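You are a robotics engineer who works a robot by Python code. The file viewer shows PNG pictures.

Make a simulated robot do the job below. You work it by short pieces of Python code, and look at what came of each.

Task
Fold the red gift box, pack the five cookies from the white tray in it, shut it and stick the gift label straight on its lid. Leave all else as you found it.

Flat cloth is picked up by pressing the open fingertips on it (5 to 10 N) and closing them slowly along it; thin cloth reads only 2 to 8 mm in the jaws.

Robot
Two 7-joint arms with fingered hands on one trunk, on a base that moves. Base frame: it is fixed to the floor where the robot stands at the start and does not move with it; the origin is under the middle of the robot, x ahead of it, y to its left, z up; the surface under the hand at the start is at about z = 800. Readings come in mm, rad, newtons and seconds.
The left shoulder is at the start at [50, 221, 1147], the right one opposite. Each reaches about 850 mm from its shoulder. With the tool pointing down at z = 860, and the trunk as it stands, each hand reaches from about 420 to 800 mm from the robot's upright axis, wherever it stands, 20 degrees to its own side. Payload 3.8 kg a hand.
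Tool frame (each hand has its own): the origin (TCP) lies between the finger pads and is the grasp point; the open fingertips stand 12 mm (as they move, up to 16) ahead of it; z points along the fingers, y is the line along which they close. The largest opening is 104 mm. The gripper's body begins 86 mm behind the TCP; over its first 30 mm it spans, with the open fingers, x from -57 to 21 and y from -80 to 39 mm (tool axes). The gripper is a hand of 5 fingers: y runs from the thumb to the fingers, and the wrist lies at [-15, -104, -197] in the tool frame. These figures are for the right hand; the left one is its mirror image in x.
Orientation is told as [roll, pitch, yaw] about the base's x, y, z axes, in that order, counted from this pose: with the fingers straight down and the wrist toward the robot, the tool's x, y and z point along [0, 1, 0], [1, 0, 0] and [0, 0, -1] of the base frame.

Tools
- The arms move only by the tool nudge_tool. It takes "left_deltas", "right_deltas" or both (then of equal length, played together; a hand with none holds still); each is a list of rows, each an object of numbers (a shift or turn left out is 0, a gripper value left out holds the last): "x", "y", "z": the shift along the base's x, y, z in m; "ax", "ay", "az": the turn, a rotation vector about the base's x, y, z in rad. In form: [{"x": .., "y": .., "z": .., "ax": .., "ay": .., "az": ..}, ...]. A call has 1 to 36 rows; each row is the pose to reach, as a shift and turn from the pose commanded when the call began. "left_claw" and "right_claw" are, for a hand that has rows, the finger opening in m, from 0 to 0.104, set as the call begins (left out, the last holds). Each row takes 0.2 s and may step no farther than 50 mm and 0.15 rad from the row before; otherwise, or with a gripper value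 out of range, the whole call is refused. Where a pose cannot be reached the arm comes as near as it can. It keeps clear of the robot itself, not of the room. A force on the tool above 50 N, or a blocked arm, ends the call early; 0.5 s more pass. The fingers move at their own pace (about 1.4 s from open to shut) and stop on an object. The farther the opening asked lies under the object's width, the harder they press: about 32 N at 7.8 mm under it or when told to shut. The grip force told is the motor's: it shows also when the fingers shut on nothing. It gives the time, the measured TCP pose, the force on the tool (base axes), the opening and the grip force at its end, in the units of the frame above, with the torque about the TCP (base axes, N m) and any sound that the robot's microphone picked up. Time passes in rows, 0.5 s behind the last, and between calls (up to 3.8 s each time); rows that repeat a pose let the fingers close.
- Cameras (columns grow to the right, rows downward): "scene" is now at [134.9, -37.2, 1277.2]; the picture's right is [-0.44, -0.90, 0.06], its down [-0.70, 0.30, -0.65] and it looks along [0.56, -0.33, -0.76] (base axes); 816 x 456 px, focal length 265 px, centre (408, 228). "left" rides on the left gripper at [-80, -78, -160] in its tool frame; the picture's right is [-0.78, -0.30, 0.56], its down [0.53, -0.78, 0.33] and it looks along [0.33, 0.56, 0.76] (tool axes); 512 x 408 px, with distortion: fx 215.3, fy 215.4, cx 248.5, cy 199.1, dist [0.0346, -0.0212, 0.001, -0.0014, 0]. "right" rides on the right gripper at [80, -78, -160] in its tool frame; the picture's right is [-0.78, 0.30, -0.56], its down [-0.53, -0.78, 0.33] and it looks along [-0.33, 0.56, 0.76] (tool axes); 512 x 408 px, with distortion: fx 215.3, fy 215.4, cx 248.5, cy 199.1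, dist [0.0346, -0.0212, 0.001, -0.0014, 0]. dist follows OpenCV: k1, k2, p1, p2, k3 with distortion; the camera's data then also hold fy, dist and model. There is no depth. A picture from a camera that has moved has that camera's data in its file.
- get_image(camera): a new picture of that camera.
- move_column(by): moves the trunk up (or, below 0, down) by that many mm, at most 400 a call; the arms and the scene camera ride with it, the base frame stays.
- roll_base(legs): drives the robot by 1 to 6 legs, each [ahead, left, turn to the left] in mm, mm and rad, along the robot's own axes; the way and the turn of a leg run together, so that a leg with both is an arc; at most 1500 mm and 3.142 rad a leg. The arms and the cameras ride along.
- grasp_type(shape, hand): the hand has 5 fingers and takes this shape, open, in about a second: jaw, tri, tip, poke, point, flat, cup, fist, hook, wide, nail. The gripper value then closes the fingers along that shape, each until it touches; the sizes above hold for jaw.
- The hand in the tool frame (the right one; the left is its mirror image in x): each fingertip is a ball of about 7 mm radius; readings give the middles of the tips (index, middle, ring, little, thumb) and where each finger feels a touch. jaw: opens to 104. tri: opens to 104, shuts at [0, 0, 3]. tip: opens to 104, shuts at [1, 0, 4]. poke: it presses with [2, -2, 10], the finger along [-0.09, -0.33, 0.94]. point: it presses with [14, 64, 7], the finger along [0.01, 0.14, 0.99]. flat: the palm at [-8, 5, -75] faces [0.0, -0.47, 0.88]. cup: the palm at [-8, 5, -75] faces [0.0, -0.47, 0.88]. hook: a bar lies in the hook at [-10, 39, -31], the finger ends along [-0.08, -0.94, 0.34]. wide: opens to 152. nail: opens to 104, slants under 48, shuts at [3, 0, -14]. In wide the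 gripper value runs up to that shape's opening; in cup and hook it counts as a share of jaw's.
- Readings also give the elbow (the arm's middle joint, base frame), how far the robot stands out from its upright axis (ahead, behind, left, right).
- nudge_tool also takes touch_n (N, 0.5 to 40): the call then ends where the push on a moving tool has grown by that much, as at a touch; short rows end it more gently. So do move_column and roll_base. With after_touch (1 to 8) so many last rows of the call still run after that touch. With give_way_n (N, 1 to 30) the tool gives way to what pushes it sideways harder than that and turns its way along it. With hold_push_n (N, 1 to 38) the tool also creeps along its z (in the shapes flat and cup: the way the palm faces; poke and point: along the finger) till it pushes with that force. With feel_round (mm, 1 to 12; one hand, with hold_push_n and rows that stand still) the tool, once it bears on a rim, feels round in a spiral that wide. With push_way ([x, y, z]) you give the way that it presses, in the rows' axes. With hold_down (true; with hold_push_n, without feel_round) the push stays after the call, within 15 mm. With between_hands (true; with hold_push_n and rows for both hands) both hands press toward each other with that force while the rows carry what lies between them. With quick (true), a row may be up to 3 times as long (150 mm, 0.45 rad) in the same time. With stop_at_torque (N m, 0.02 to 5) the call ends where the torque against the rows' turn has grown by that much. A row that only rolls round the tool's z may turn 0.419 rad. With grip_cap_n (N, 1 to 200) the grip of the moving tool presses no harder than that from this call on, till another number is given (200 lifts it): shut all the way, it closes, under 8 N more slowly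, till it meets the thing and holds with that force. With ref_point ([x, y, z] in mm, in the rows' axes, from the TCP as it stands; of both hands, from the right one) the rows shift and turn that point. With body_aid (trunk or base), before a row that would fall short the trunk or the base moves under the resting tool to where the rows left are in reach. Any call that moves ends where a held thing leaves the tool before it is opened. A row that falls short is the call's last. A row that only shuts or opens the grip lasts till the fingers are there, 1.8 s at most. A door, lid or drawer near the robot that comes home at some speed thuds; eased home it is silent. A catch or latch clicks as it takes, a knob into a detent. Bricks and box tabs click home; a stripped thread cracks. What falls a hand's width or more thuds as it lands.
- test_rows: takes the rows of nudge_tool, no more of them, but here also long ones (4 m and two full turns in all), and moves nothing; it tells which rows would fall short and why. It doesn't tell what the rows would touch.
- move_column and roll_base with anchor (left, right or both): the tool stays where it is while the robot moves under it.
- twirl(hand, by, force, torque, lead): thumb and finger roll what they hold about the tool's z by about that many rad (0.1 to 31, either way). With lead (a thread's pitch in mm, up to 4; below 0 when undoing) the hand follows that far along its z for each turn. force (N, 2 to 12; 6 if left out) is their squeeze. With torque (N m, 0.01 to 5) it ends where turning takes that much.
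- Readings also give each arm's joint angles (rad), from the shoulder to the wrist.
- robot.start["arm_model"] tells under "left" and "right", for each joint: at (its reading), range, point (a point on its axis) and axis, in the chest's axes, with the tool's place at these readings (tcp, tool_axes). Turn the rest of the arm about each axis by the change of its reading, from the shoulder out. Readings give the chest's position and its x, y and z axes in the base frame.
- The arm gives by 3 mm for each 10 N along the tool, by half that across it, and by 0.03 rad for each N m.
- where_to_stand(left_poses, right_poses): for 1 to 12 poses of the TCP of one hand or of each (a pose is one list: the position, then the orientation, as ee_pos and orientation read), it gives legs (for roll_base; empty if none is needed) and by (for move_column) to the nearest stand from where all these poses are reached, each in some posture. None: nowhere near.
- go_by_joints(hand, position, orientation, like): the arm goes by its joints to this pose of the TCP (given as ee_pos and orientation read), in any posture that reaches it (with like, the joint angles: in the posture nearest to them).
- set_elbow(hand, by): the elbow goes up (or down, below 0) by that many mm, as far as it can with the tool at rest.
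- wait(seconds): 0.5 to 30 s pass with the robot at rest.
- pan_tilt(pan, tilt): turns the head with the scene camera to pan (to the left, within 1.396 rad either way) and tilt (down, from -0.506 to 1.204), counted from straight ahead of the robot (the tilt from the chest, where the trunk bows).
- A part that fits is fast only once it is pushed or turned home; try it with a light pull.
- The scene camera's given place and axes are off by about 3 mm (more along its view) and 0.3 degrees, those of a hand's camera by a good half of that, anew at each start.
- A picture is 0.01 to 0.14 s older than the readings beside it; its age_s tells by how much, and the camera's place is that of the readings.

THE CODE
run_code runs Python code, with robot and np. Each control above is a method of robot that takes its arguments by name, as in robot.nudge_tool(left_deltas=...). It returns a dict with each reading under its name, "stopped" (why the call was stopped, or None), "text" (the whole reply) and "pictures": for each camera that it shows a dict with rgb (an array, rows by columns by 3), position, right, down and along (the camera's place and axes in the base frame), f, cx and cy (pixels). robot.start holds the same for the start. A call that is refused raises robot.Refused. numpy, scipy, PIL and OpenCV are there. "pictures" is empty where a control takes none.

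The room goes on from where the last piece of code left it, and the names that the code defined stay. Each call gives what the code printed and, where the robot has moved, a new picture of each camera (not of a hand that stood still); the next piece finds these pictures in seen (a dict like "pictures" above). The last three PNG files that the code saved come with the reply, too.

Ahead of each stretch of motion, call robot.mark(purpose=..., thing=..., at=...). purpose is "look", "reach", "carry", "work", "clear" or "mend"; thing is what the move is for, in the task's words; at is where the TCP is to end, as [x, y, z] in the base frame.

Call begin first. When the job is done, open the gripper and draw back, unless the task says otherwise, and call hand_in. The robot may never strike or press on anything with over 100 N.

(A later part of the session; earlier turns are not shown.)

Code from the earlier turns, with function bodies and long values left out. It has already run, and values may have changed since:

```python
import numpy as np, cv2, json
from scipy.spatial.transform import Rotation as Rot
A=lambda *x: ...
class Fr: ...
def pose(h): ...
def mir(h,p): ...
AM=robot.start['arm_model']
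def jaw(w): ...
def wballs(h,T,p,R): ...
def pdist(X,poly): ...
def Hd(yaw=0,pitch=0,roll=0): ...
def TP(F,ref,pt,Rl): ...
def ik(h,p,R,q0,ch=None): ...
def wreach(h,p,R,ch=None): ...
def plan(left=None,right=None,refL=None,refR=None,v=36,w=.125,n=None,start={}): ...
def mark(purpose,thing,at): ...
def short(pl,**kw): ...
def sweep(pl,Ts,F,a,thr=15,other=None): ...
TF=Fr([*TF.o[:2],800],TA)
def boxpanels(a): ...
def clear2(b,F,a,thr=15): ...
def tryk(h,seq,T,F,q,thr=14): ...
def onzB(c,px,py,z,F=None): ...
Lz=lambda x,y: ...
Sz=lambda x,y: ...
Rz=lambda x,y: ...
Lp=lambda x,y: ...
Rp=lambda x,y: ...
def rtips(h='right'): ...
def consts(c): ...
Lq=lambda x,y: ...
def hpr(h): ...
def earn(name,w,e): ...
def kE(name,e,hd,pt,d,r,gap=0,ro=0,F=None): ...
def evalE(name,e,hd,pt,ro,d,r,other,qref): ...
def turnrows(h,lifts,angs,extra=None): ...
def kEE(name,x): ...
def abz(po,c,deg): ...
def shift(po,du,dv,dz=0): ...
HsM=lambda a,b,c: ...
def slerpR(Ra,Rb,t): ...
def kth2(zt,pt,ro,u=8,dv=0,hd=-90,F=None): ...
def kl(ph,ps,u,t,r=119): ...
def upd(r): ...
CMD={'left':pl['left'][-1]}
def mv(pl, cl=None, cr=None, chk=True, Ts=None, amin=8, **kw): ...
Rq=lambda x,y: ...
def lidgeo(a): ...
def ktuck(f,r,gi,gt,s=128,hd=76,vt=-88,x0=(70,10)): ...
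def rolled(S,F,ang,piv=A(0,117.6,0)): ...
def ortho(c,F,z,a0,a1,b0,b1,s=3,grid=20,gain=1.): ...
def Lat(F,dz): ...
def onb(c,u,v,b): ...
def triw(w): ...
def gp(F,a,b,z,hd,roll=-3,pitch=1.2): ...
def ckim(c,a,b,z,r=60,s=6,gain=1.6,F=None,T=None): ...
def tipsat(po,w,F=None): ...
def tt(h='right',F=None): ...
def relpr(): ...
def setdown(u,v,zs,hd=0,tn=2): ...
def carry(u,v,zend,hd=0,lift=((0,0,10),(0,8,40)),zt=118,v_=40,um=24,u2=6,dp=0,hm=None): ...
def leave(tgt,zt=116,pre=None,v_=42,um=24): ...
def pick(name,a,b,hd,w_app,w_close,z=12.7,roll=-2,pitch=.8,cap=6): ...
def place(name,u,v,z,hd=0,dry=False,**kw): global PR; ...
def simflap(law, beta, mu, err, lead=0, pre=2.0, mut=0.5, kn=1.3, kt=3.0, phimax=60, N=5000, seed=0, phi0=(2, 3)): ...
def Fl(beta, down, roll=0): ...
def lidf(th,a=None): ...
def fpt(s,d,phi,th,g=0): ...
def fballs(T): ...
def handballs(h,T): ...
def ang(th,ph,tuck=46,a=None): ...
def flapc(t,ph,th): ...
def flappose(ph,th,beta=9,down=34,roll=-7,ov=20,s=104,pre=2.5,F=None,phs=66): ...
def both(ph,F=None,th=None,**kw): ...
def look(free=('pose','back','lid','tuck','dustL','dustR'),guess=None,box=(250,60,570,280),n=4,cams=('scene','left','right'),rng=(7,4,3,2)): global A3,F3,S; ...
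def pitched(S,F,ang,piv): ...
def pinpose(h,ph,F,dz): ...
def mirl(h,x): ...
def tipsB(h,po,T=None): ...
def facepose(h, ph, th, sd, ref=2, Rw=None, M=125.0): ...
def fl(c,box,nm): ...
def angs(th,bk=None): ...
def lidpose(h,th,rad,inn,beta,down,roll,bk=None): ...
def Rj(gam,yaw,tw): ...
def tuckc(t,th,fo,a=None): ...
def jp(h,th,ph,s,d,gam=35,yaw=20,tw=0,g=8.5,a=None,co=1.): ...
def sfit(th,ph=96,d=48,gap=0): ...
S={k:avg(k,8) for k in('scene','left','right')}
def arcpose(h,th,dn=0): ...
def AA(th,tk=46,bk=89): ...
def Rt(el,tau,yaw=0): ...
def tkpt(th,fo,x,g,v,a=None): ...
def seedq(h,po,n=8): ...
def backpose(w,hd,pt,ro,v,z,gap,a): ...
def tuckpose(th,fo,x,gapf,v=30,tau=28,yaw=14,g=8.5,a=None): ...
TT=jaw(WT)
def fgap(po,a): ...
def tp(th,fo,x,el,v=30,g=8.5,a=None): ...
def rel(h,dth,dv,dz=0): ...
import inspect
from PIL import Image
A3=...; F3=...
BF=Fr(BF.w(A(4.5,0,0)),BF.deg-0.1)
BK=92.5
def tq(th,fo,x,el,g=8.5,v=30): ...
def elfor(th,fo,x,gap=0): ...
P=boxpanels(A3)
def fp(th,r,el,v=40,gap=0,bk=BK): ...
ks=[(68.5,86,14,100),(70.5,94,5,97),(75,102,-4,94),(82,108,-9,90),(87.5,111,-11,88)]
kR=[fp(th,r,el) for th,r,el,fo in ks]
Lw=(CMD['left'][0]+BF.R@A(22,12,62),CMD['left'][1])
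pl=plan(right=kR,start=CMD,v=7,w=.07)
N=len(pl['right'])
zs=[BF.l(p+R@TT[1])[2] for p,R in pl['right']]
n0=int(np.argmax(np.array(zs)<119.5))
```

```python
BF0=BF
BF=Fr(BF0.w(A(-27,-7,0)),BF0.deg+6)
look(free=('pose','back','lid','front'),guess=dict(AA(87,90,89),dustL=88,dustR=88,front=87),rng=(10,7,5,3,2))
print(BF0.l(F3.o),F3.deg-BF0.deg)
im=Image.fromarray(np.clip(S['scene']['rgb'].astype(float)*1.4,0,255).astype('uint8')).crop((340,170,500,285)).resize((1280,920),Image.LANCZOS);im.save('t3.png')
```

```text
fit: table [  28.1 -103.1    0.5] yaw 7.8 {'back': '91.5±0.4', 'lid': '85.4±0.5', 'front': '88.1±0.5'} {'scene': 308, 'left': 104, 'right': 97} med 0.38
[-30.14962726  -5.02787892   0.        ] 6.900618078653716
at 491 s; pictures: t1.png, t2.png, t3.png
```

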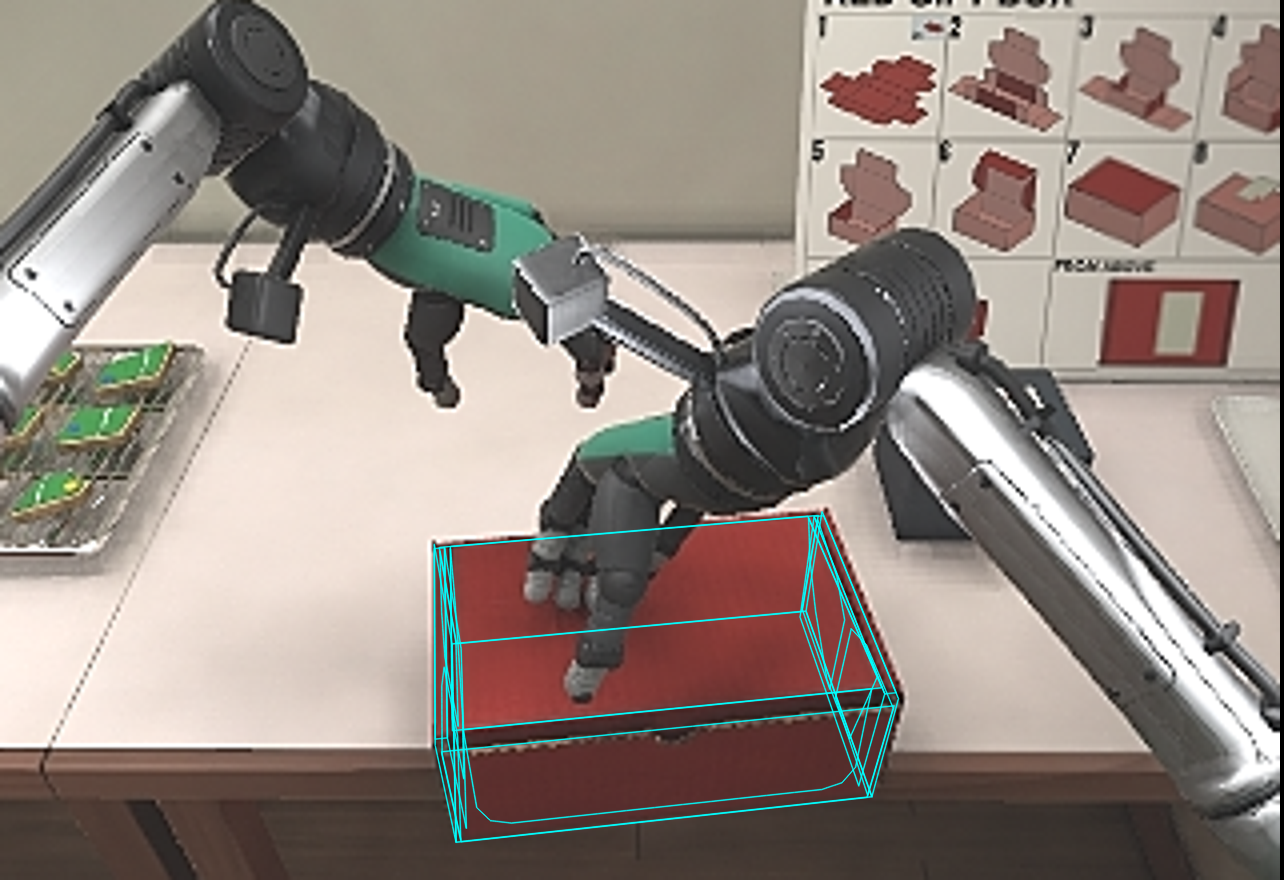

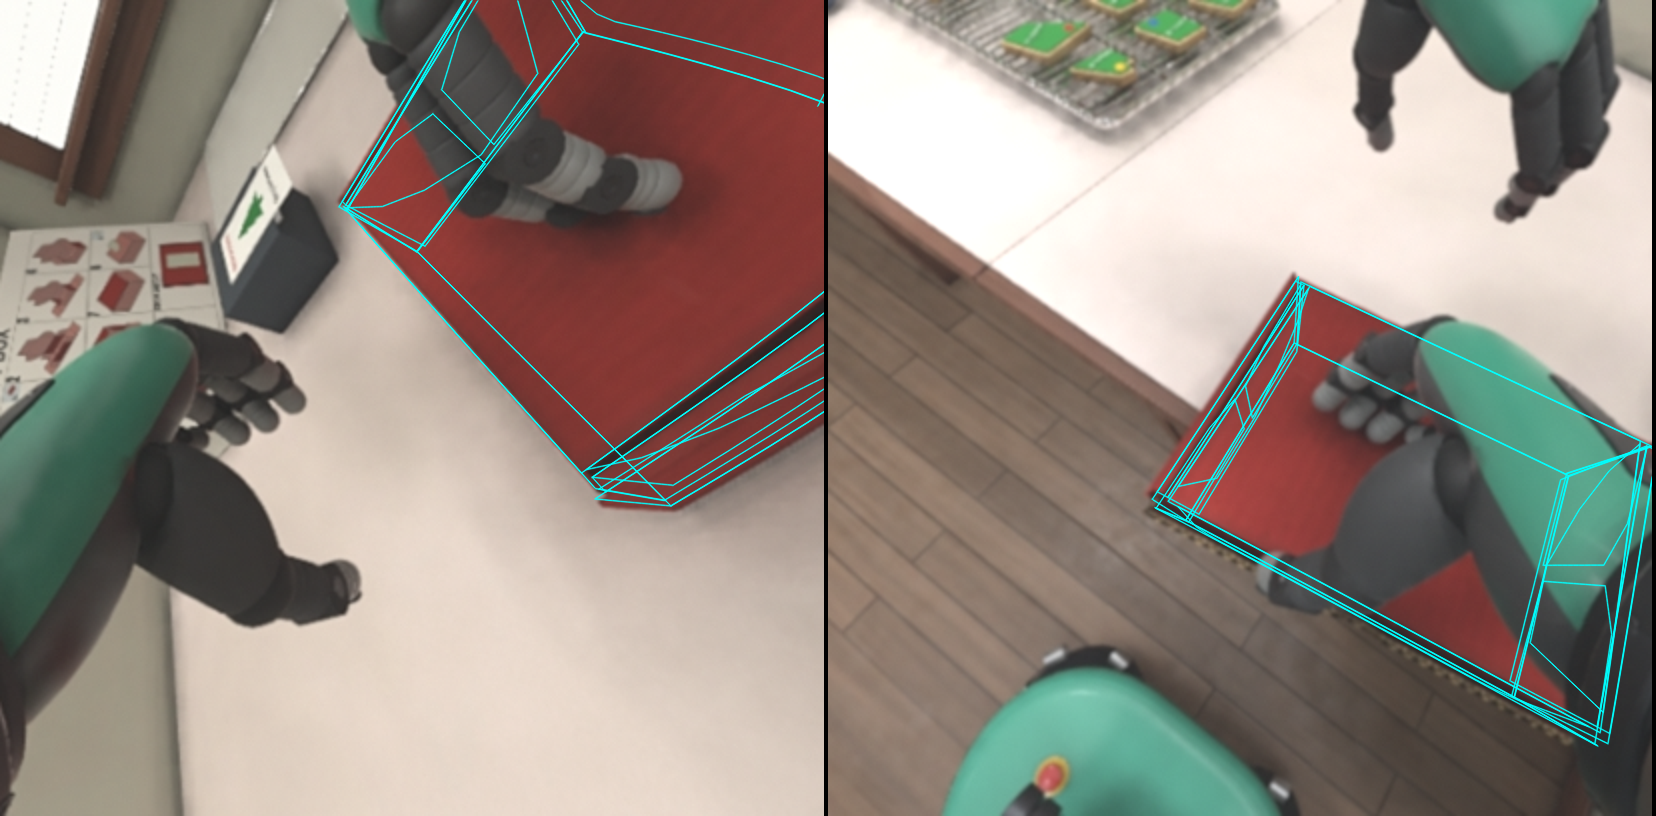

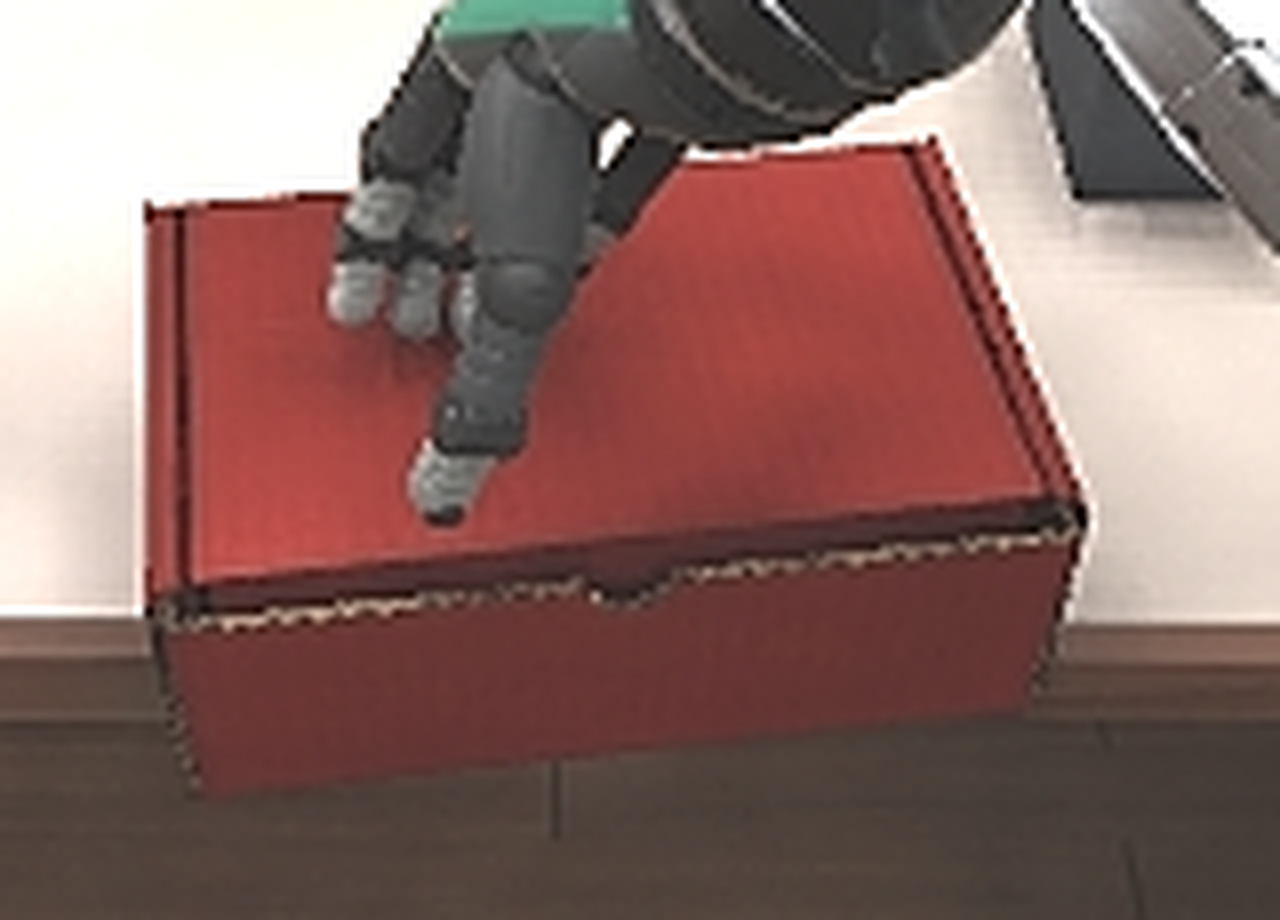

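```python
BF=F3;AN=dict(A3)
p0,R0=CMD['right']
kR=[(p0+TF.R@A(3,0,-1.5),R0),(p0+TF.R@A(70,2,-5),R0)]
pl=plan(right=kR,start=CMD,v=11)
print(short(pl),sweep(pl,{'right':TT},BF,{},thr=20))
mark('mend','slide the red gift box back from the table edge',kR[-1][0])
r=mv(pl,amin=10)
rtips('right')
BF0=BF;BF=Fr(BF0.o+TF.R@A(64,2,0),BF0.deg-11)
look(free=('pose','back','lid','front'),guess=dict(AA(90,90,90),dustL=88,dustR=88,front=87),rng=(12,8,5,3,2))
```

```text
N=8 every row is in reach {'hands': (-19, 'palm', 'palm', 7)}
Traceback (most recent call last):
  File "code305", line 7, in <module>
    r=mv(pl,amin=10)
  File "code192", line 9, in mv
    if bad: raise Exception('not run: '+str(bad))
            ^^^^^^^^^^^^^^^^^^^^^^^^^^^^^^^^^^^^^
Exception: not run: {'hands': (-19, 'palm', 'palm', 7)}
at 491 s; pictures: scene
```

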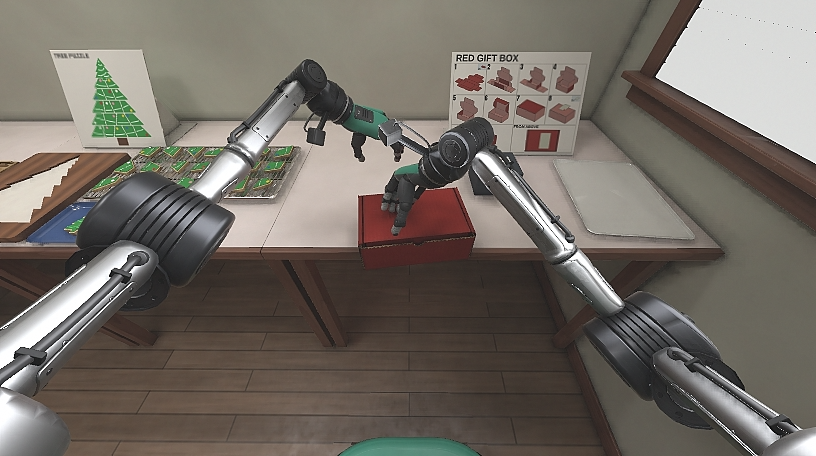

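```python
Lw=(CMD['left'][0]+TF.R@A(-5,105,5),CMD['left'][1])
pl=plan(right=kR,start=CMD,v=11);N=len(pl['right'])
pl['left']=plan(left=[Lw],start=CMD,n=N-2)['left']+[Lw]*2
print(short(pl),sweep(pl,{'right':TT,'left':jaw(68)},BF,{},thr=20))
mark('mend','slide the red gift box back from the table edge',kR[-1][0])
r=mv(pl,amin=15)
rtips('right')
BF0=BF;BF=Fr(BF0.o+TF.R@A(64,2,0),BF0.deg-11)
look(free=('pose','back','lid','front'),guess=dict(AA(90,90,90),dustL=88,dustR=88,front=87),rng=(12,8,5,3,2))
```

```text
N=8 left hand would fall short: row 1, 2, 3, 4, 5, 6, 7, 8 (row 1: the arm is stretched; short by 7.0 mm and 0.384 rad; no clear posture reaches the last pose from here; it does with the base 100.0 mm ahead and 0.0 to the left and the trunk moved by -150.0; with b {'hands': (78, 'palm', 'palm', 1)}
Traceback (most recent call last):
  File "code306", line 6, in <module>
    r=mv(pl,amin=15)
  File "code192", line 6, in mv
    if 'every row' not in s: raise Exception('not run: '+s)
                             ^^^^^^^^^^^^^^^^^^^^^^^^^^^^^^
Exception: not run: N=8 left hand would fall short: row 1, 2, 3, 4, 5, 6, 7, 8 (row 1: the arm is stretched; short by 7.0 mm and 0.384 rad; no clear posture reaches the last pose from here; it does with the base 100.0 mm ahead and 0.0 to the left and the trunk moved by -150.0; with b
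at 491 s; pictures: scene
```

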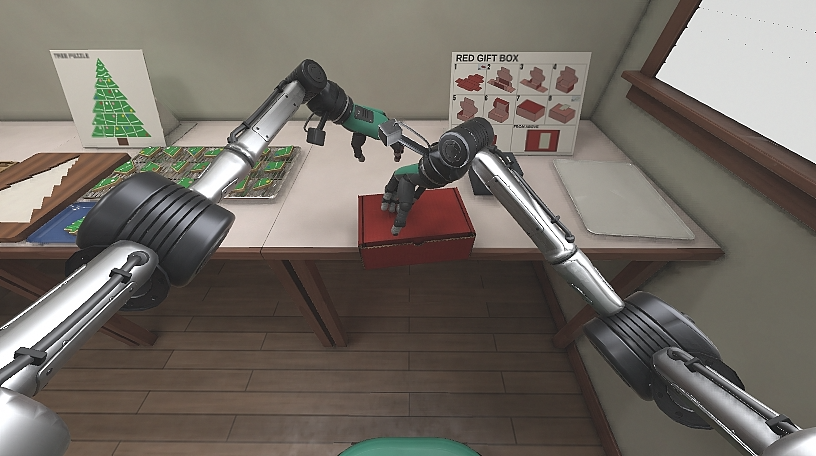

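```python
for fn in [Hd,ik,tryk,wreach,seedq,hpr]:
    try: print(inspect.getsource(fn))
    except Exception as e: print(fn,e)
print(hpr('left'),hpr('right'))
FB=Fr(TF.w(A(92,-101,0.5)),TF.deg-3)
for hd,pt,ro in [(-80,15,20),(-70,15,15),(-60,15,15),(-60,-10,15),(-50,-10,15),(-70,-10,20),(-60,-15,5)]:
    po=TP(FB,mir('left',jaw(68)[0]),A(45,-18,92),Hd(hd,pt,ro));T=mir('left',jaw(68))
    print(hd,pt,ro,wreach('left',po),[FB.l(po[0]+po[1]@t).round(0).tolist() for t in T])
```

```text
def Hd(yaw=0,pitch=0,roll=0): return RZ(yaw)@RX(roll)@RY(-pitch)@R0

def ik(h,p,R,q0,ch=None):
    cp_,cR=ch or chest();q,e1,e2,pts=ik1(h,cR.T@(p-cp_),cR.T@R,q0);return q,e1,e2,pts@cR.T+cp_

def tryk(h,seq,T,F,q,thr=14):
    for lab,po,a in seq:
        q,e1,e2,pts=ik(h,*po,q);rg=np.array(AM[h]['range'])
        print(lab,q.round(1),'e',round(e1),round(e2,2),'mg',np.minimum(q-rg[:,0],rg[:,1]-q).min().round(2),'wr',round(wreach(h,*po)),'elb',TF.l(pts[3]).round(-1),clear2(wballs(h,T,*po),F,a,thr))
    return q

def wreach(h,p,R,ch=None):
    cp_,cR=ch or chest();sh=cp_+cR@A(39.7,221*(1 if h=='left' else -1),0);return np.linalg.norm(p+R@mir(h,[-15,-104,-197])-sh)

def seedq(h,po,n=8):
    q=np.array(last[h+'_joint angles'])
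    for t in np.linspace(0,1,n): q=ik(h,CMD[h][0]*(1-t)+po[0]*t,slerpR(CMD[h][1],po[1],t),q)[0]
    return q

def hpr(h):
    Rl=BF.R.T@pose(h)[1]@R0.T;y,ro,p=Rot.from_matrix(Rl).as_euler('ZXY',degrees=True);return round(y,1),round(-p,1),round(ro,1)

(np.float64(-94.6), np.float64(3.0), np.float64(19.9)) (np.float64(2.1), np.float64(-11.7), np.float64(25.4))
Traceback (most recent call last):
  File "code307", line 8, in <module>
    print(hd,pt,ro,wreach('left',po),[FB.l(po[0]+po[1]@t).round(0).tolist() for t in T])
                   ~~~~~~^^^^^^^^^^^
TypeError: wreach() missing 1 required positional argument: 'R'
at 491 s; pictures: none, as the robot has not moved
```

```python
T=mir('left',jaw(68));aC=dict(AA(90,90,90),front=87)
print(np.array(AM['left']['range']).round(2).T)
for hd,pt,ro in [(-80,-8,20),(-70,-8,15),(-60,-8,15),(-50,-8,15),(-70,-8,25),(-60,-8,25),(-60,-8,35)]:
    po=TP(FB,T[0],A(45,-18,92),Hd(hd,pt,ro))
    q=seedq('left',po);print(hd,pt,ro,[FB.l(po[0]+po[1]@t).round(0).tolist() for t in T[[0,1,4]]])
    pw=(po[0]+TF.R@A(-10,130,55),po[1])
    tryk('left',[('  press',po,aC),('  wait',pw,aC)],jaw(68),FB,q,8)
```

```text
[[-1.15 -0.4  -2.57  0.03 -2.86 -2.01 -3.  ]
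 [ 2.97  2.57  2.57  2.51  2.86  2.01  3.  ]]
-80 -8 20 [[45.0, -18.0, 92.0], [58.0, -19.0, 103.0], [29.0, 57.0, 123.0]]
  press [ 1.2  0.3 -1.1  1.4  0.7 -1.1 -0.8] e 0 0.0 mg 0.69 wr 521 elb [-230.  180.  240.] {'lid:i2': 0}
  wait [ 1.2  0.6 -1.   1.6  0.9 -1.1 -1. ] e 0 0.0 mg 0.86 wr 475 elb [-260.  280.  250.] {}
-70 -8 15 [[45.0, -18.0, 92.0], [59.0, -16.0, 102.0], [19.0, 55.0, 124.0]]
  press [ 1.3  0.2 -1.1  1.3  0.7 -1.2 -0.6] e 0 0.0 mg 0.62 wr 535 elb [-220.  160.  250.] {'lid:i2': 0}
  wait [ 1.3  0.6 -1.   1.5  0.8 -1.3 -0.8] e 0 0.0 mg 0.75 wr 486 elb [-250.  260.  260.] {}
-60 -8 15 [[45.0, -18.0, 92.0], [58.0, -14.0, 102.0], [7.0, 49.0, 124.0]]
  press [ 1.3  0.2 -1.2  1.2  0.6 -1.3 -0.4] e 0 0.0 mg 0.57 wr 540 elb [-220.  150.  260.] {'lid:i2': 0}
  wait [ 1.3  0.5 -1.1  1.5  0.7 -1.3 -0.5] e 0 0.0 mg 0.67 wr 486 elb [-240.  250.  270.] {}
-50 -8 15 [[45.0, -18.0, 92.0], [57.0, -12.0, 102.0], [-4.0, 41.0, 124.0]]
  press [ 1.4  0.1 -1.2  1.2  0.5 -1.4 -0.2] e 0 0.0 mg 0.5 wr 551 elb [-210.  130.  260.] {'lid:i2': 0}
  wait [ 1.4  0.5 -1.1  1.5  0.7 -1.4 -0.3] e 0 0.0 mg 0.58 wr 491 elb [-230.  240.  280.] {}
-70 -8 25 [[45.0, -18.0, 92.0], [57.0, -17.0, 104.0], [14.0, 53.0, 123.0]]
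  press [ 1.2  0.3 -1.2  1.4  0.4 -1.2 -0.5] e 0 0.0 mg 0.65 wr 513 elb [-230.  170.  230.] {'lid:i2': 0}
  wait [ 1.2  0.6 -1.   1.7  0.6 -1.2 -0.7] e 0 0.0 mg 0.82 wr 457 elb [-260.  270.  250.] {}
-60 -8 25 [[45.0, -18.0, 92.0], [56.0, -15.0, 104.0], [2.0, 46.0, 123.0]]
  press [ 1.3  0.2 -1.2  1.3  0.3 -1.3 -0.3] e 0 0.0 mg 0.58 wr 524 elb [-220.  150.  240.] {'lid:i2': 0}
  wait [ 1.3  0.6 -1.1  1.7  0.5 -1.3 -0.5] e 0 0.0 mg 0.7 wr 461 elb [-250.  260.  260.] {}
-60 -8 35 [[45.0, -18.0, 92.0], [54.0, -16.0, 106.0], [-2.0, 44.0, 122.0]]
  press [ 1.2  0.2 -1.3  1.4  0.1 -1.3 -0.3] e 0 0.0 mg 0.58 wr 514 elb [-230.  150.  220.] {'lid:i2': 0}
  wait [ 1.2  0.6 -1.1  1.8  0.3 -1.3 -0.4] e 0 0.0 mg 0.72 wr 443 elb [-260.  260.  240.] {}
at 491 s; pictures: none, as the robot has not moved
```

```python
print(R0.round(2),p0);print(Hd(0,0,0).round(2));print(hpr('left'),hpr('right'));print(T,jaw(68));print(FB.R.round(2),TF.R.round(2),TF.deg)
```

```text
[[ 0.12  0.98 -0.15]
 [ 0.89 -0.04  0.45]
 [ 0.43 -0.19 -0.88]] [ 289.16895459 -154.48150284  917.17280931]
[[ 0.12  0.98 -0.15]
 [ 0.89 -0.04  0.45]
 [ 0.43 -0.19 -0.88]]
(np.float64(-94.6), np.float64(3.0), np.float64(19.9)) (np.float64(2.1), np.float64(-11.7), np.float64(25.4))
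[[ -6.          41.           3.34615385]
 [ 11.          41.           4.        ]
 [ 27.65384615  42.           0.        ]
 [ 42.65384615  40.73076923 -16.57692308]
 [ -0.         -42.           2.34615385]] [[  6.          41.           3.34615385]
 [-11.          41.           4.        ]
 [-27.65384615  42.           0.        ]
 [-42.65384615  40.73076923 -16.57692308]
 [  0.         -42.           2.34615385]]
[[ 0.94  0.35  0.  ]
 [-0.35  0.94 -0.  ]
 [-0.    0.    1.  ]] [[ 0.95  0.3   0.  ]
 [-0.3   0.95 -0.  ]
 [-0.    0.    1.  ]] -17.47
at 491 s; pictures: none, as the robot has not moved
```

```python
R0=np.array([[0,1,0],[1,0,0],[0,0,-1.]])
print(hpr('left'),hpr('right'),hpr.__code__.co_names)
for hd,pt,ro in [(-80,-8,20),(-70,-8,20),(-60,-8,20),(-50,-8,20),(-70,-8,30),(-60,-8,30),(-50,-8,30)]:
    po=TP(FB,T[0],A(45,-18,92),Hd(hd,pt,ro))
    q=seedq('left',po);print(hd,pt,ro,[FB.l(po[0]+po[1]@t).round(0).tolist() for t in T[[0,1,4]]])
    pw=(po[0]+TF.R@A(-10,130,55),po[1])
    tryk('left',[('  press',po,aC),('  wait',pw,aC)],jaw(68),FB,q,8)
```

```text
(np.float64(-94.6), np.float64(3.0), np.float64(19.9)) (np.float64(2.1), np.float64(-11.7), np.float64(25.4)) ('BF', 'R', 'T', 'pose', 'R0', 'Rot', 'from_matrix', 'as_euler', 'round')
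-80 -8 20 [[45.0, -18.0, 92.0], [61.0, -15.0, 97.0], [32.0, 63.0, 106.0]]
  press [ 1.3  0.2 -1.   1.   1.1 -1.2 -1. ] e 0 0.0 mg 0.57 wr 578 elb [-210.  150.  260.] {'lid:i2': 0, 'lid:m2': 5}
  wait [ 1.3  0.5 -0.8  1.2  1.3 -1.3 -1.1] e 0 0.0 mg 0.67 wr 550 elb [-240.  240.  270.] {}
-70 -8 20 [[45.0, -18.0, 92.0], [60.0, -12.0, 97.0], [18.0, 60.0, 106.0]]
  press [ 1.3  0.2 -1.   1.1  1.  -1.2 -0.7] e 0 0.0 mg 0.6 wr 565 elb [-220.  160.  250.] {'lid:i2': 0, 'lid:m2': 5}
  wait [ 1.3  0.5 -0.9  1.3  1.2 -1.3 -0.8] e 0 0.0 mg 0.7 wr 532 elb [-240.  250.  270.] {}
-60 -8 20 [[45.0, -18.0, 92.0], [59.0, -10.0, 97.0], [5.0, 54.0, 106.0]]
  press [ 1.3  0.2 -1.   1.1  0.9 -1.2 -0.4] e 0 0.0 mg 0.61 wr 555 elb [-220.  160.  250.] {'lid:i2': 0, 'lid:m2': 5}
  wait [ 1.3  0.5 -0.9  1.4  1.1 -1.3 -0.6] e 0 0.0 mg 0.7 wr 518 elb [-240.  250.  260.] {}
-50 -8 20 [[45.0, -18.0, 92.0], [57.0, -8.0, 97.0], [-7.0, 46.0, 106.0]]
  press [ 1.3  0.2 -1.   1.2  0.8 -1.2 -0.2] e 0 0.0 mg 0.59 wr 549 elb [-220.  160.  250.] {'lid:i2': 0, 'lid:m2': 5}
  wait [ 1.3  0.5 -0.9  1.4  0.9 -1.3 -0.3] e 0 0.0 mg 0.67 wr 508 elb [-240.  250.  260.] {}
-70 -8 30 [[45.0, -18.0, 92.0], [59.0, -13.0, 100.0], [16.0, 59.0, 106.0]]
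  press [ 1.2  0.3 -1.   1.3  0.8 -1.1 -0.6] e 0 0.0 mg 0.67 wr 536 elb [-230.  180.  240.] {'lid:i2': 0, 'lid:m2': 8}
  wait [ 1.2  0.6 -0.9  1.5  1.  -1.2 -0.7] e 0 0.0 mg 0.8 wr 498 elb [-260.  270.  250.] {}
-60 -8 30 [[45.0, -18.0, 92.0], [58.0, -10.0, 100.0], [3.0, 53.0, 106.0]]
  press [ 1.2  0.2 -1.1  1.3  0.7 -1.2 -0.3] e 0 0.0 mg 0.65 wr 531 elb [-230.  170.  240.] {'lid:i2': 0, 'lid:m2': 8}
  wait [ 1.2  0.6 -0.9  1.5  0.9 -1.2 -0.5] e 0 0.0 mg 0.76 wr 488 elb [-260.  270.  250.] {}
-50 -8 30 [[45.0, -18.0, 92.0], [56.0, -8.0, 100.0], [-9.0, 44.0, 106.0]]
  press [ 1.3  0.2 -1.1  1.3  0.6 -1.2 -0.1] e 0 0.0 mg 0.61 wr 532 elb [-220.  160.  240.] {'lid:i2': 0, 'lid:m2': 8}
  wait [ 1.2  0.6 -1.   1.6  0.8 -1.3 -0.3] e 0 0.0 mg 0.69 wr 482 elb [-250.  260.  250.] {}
at 491 s; pictures: none, as the robot has not moved
```

```python
print(hpr.__globals__ is globals(), Hd.__globals__ is globals(), hpr.__globals__['R0'])
Rl=BF.R.T@pose('left')[1]@R0.T;print(Rot.from_matrix(Rl).as_euler('ZXY',degrees=True))
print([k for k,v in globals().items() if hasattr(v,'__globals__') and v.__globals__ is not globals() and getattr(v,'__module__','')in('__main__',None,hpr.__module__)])
print(TF.l(CMD['left'][0]),TF.l(pose('left')[0]),TF.l(CMD['right'][0]),TF.l(pose('right')[0]))
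```

```text
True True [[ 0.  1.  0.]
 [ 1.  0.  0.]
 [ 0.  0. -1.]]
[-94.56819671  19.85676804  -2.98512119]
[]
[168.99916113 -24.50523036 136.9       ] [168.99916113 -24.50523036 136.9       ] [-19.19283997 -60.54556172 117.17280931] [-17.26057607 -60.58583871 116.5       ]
at 491 s; pictures: none, as the robot has not moved
```

```python
TL=mir('left',jaw(68))
Lw=TP(FB,TL[0],A(38,112,145),Hd(-70,-8,25))
pl=plan(right=kR,start=CMD,v=11);N=len(pl['right'])
pl['left']=plan(left=[Lw],start=CMD,n=N-1)['left']+[Lw]
print([TF.l(k[0]).round(1) for k in kR],np.abs(kR[0][1]-CMD['right'][1]).max())
print(short(pl),sweep(pl,{'right':TT,'left':jaw(68)},BF,{},thr=20))
mark('mend','slide the red gift box back from the table edge',kR[-1][0])
r=mv(pl,amin=15)
rtips('right')
BF0=BF;BF=Fr(BF0.o+TF.R@A(64,2,0),BF0.deg-11)
look(free=('pose','back','lid','front'),guess=dict(AA(90,90,90),dustL=88,dustR=88,front=87),rng=(12,8,5,3,2))
```

```text
[array([-16.2, -60.5, 115.7]), array([ 50.8, -58.5, 112.2])] 0.0
N=8 every row is in reach {'hands': (41, 'i1', 'i1', 7)}
stopped: None t 494.0
  right B [ 29.7  41.9 114.3] F [-2.5  0.9  8.2] M [-0.11 -0.32  0.03] w 68.9 g 0.1 q [ 1.1  0.2 -0.7  1.3  0.9 -1.4  0.6]
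  left B [117.8 137.3 155.5] F [ 0.2  1.4 -0.6] M [ 0.   -0.01  0.01] w 68.1 g 0.1 q [ 1.3  0.5 -0.8  1.3  1.1 -1.3 -0.8]
  > right_touch: [-, -, [-30.8, 43.4, 8.3], -, -]
  > left joints allow a turn about the tool's z of: [1.047, -2.269]
  > right joints allow a turn about the tool's z of: [1.396, -1.222]
  > stops so far: 1
  off right [1.1 0.8 2.6] 0.7
right tips [[69.9, 53.8, 106.1], [70.3, 37.5, 98.5], [72.6, 22.6, 95.0], [75.9, 4.7, 99.4], [-13.0, 38.1, 119.9]] 
 touch [None, None, [71.3, 22.9, 85.9], None, None]
fit: table [114.6 -95.2   0.5] yaw -0.48 {'back': '125.4±1.0', 'lid': '31.7±1.3', 'front': '59.4±1.7'} {'scene': 149, 'left': 47, 'right': 20} med 0.55
at 494 s; pictures: scene, right, left, t1.png, t2.png
```

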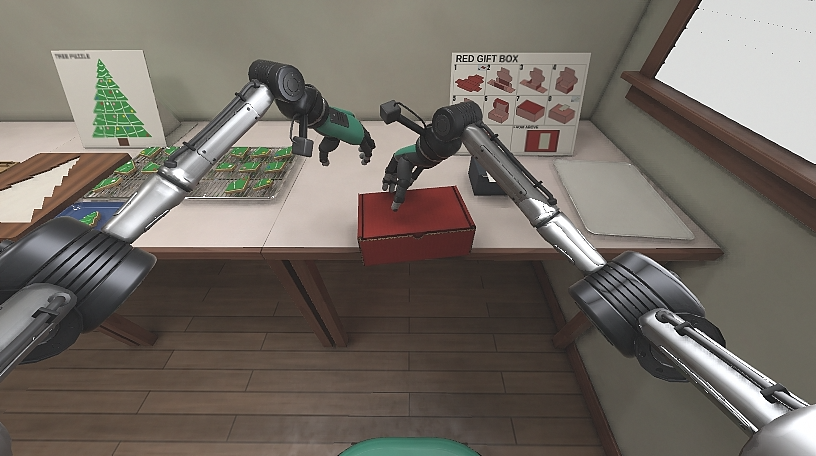

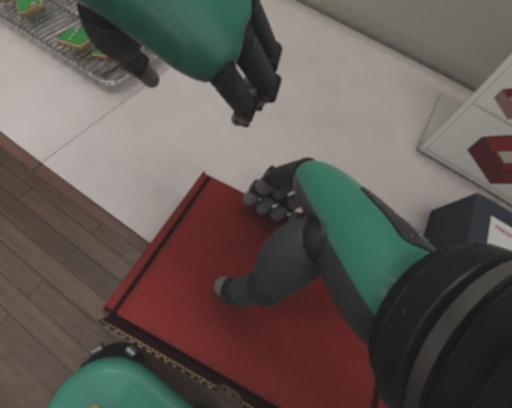

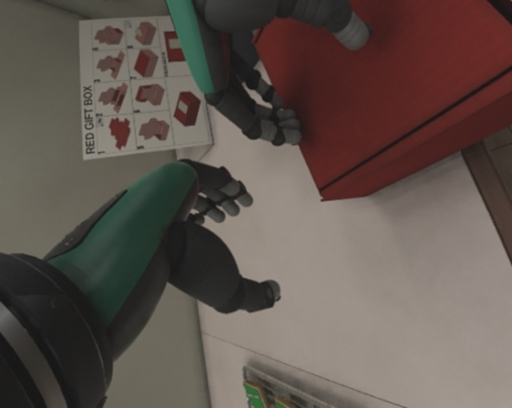

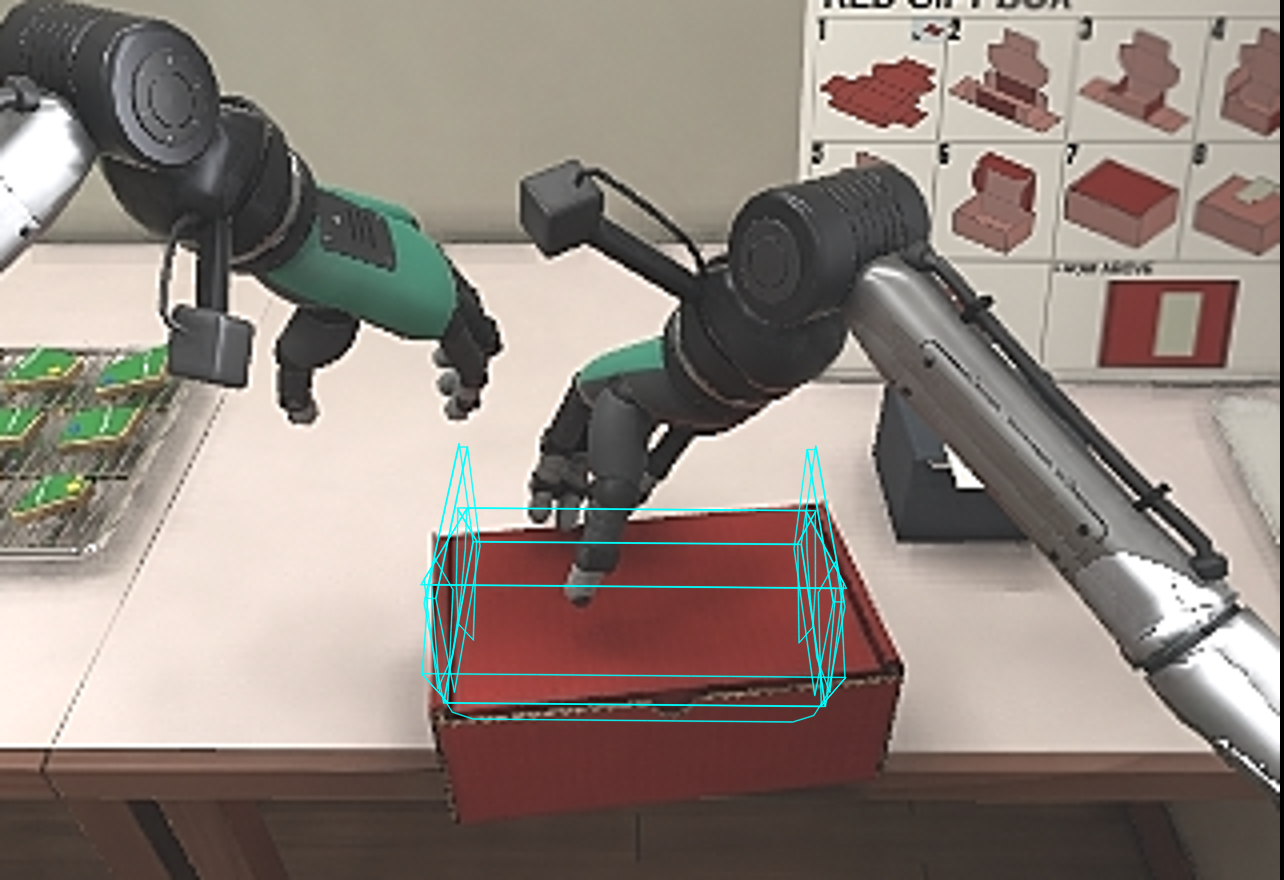

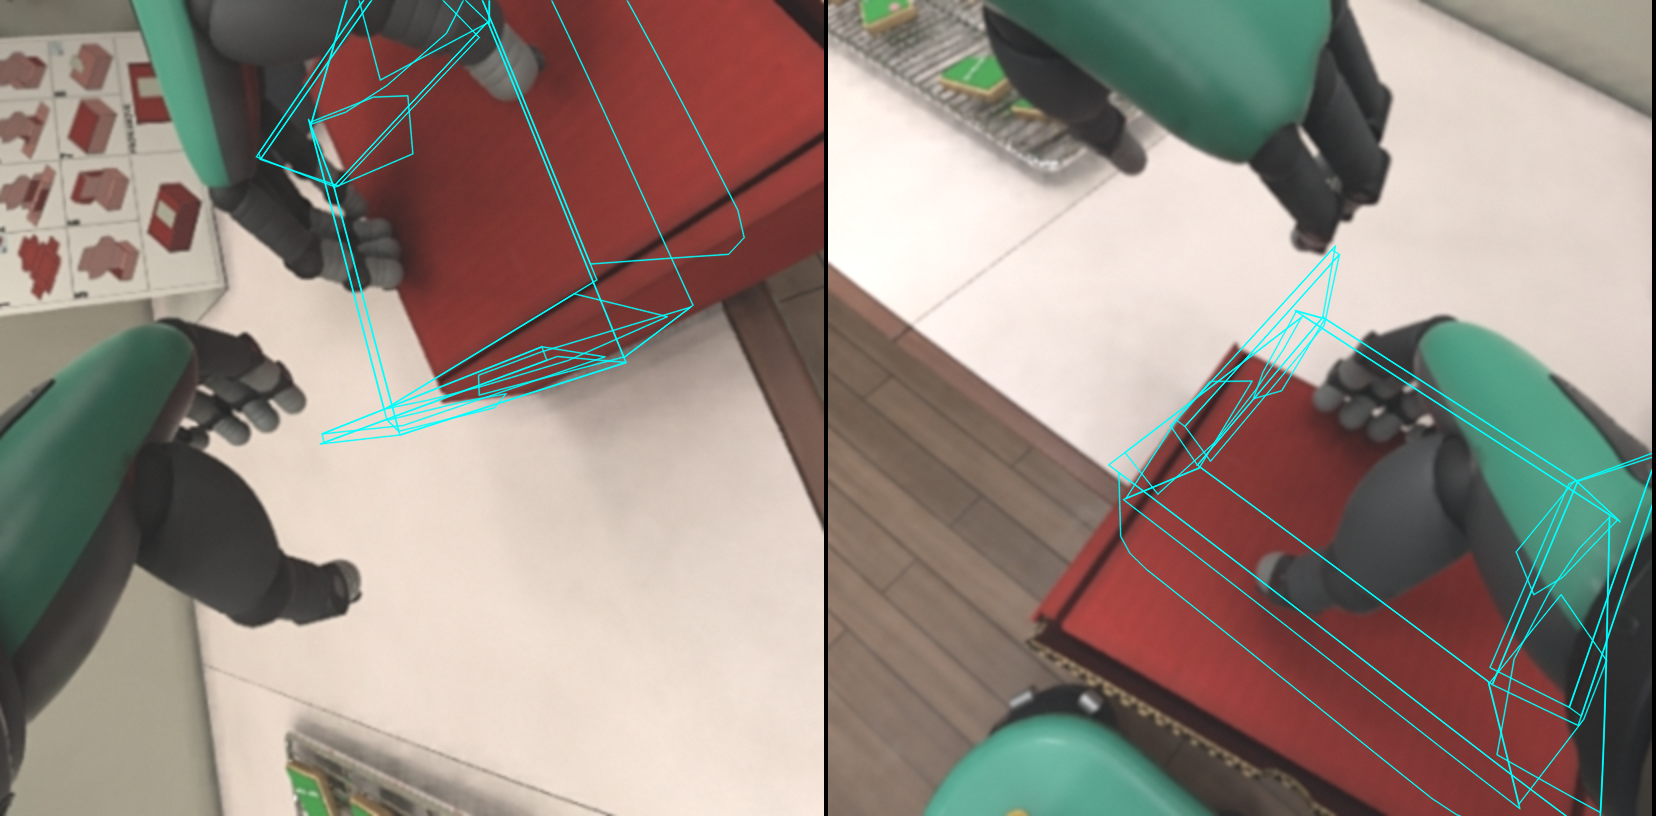

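```python
BF=Fr(BF0.o+TF.R@A(6,0,0),BF0.deg)
look(free=('pose','back','lid','front'),guess=dict(AA(90,90,90),dustL=88,dustR=88,front=87),rng=(8,5,3,2))
im=Image.fromarray(np.clip(S['scene']['rgb'].astype(float)*1.4,0,255).astype('uint8')).crop((340,170,500,285)).resize((1280,920),Image.LANCZOS);im.save('t3.png')
```

```text
fit: table [  39.1 -101.8    0.5] yaw 7.75 {'back': '93.7±0.3', 'lid': '81.3±0.4', 'front': '94.5±1.1'} {'scene': 292, 'left': 129, 'right': 121} med 0.36
at 494 s; pictures: t1.png, t2.png, t3.png
```

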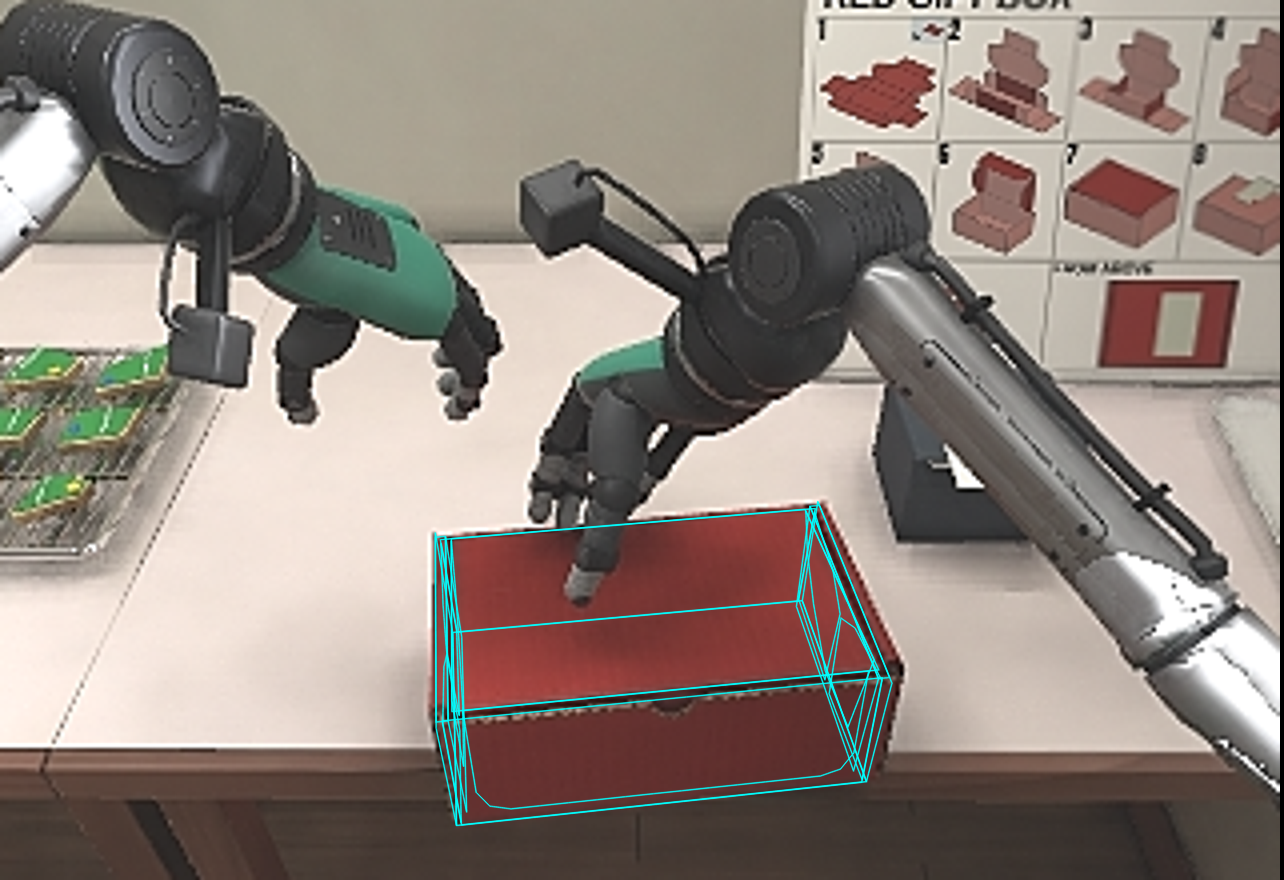

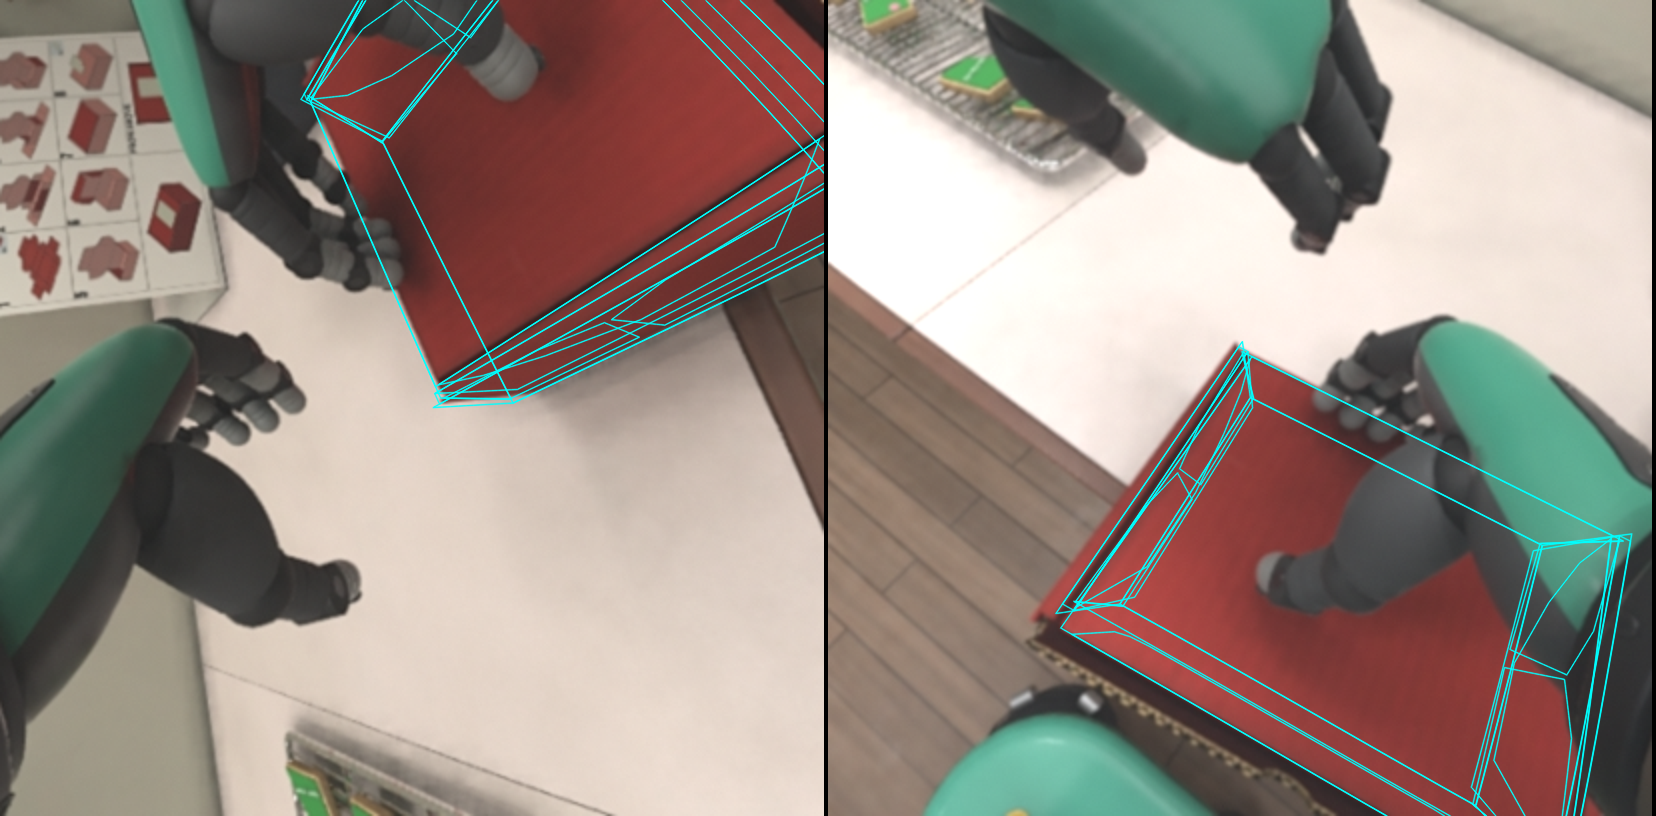

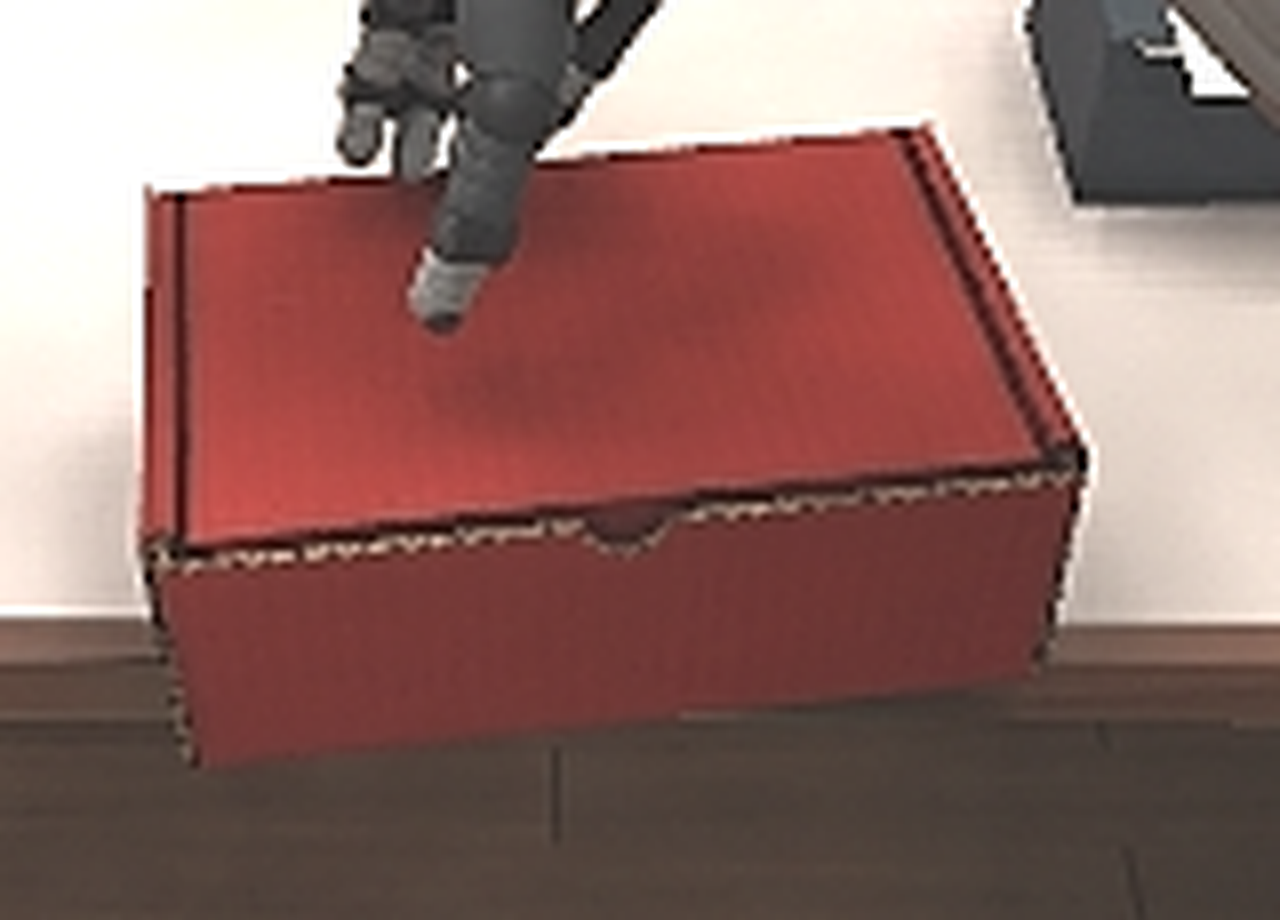

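```python
BF=Fr(TF.w(A(34,-102,0.5)),TF.deg+7.8)
aC=dict(AA(89,89,90),front=87)
pc,Rc=CMD['right'];pm=pose('right')[0]
def thp(u,z,el,v=36,yaw=8): return TP(BF,TT[4],A(u,v,z),Rt(el,26,yaw))
kR=[(pm+BF.R@A(-7,0,-0.5),Rc),(pm+BF.R@A(-14,0,7),Rc),thp(-62,122,-2),thp(-104,98,16),thp(-104,58,36)]
pl=plan(right=kR,start=CMD,v=16,w=.1)
print(short(pl))
for i,(p,R) in enumerate(pl['right']): print(i,BF.l(p+R@TT[4]).round(0),BF.l(p+R@TT[2]).round(0),clear2(wballs('right',TT,p,R),BF,aC,14))
```

```text
N=11 every row is in reach
0 [-26.  37. 120.] [59. 22. 94.] {'back:r2': 13, 'lid:i2': 13, 'lid:m2': 5, 'lid:r2': 1, 'lid:l2': 10}
1 [-37.  37. 127.] [ 49.  22. 103.] {'lid:r2': 10}
2 [-54.  36. 124.] [ 34.  22. 107.] {}
3 [-69.  36. 120.] [ 20.  22. 111.] {}
4 [-85.  36. 113.] [  4.  22. 112.] {}
5 [-99.  36. 105.] [-10.  22. 112.] {}
6 [-104.   36.   96.] [-17.  22. 112.] {}
7 [-106.   36.   86.] [-20.  22. 110.] {}
8 [-106.   36.   75.] [-23.  21. 107.] {'lid:r2': 13}
9 [-105.   36.   63.] [-25.  21. 103.] {'lid:m2': 11, 'lid:r2': 9}
10 [-104.   36.   58.] [-26.  21. 100.] {'lid:m2': 9, 'lid:r2': 7, 'lid:l2': 13}
at 494 s; pictures: scene
```

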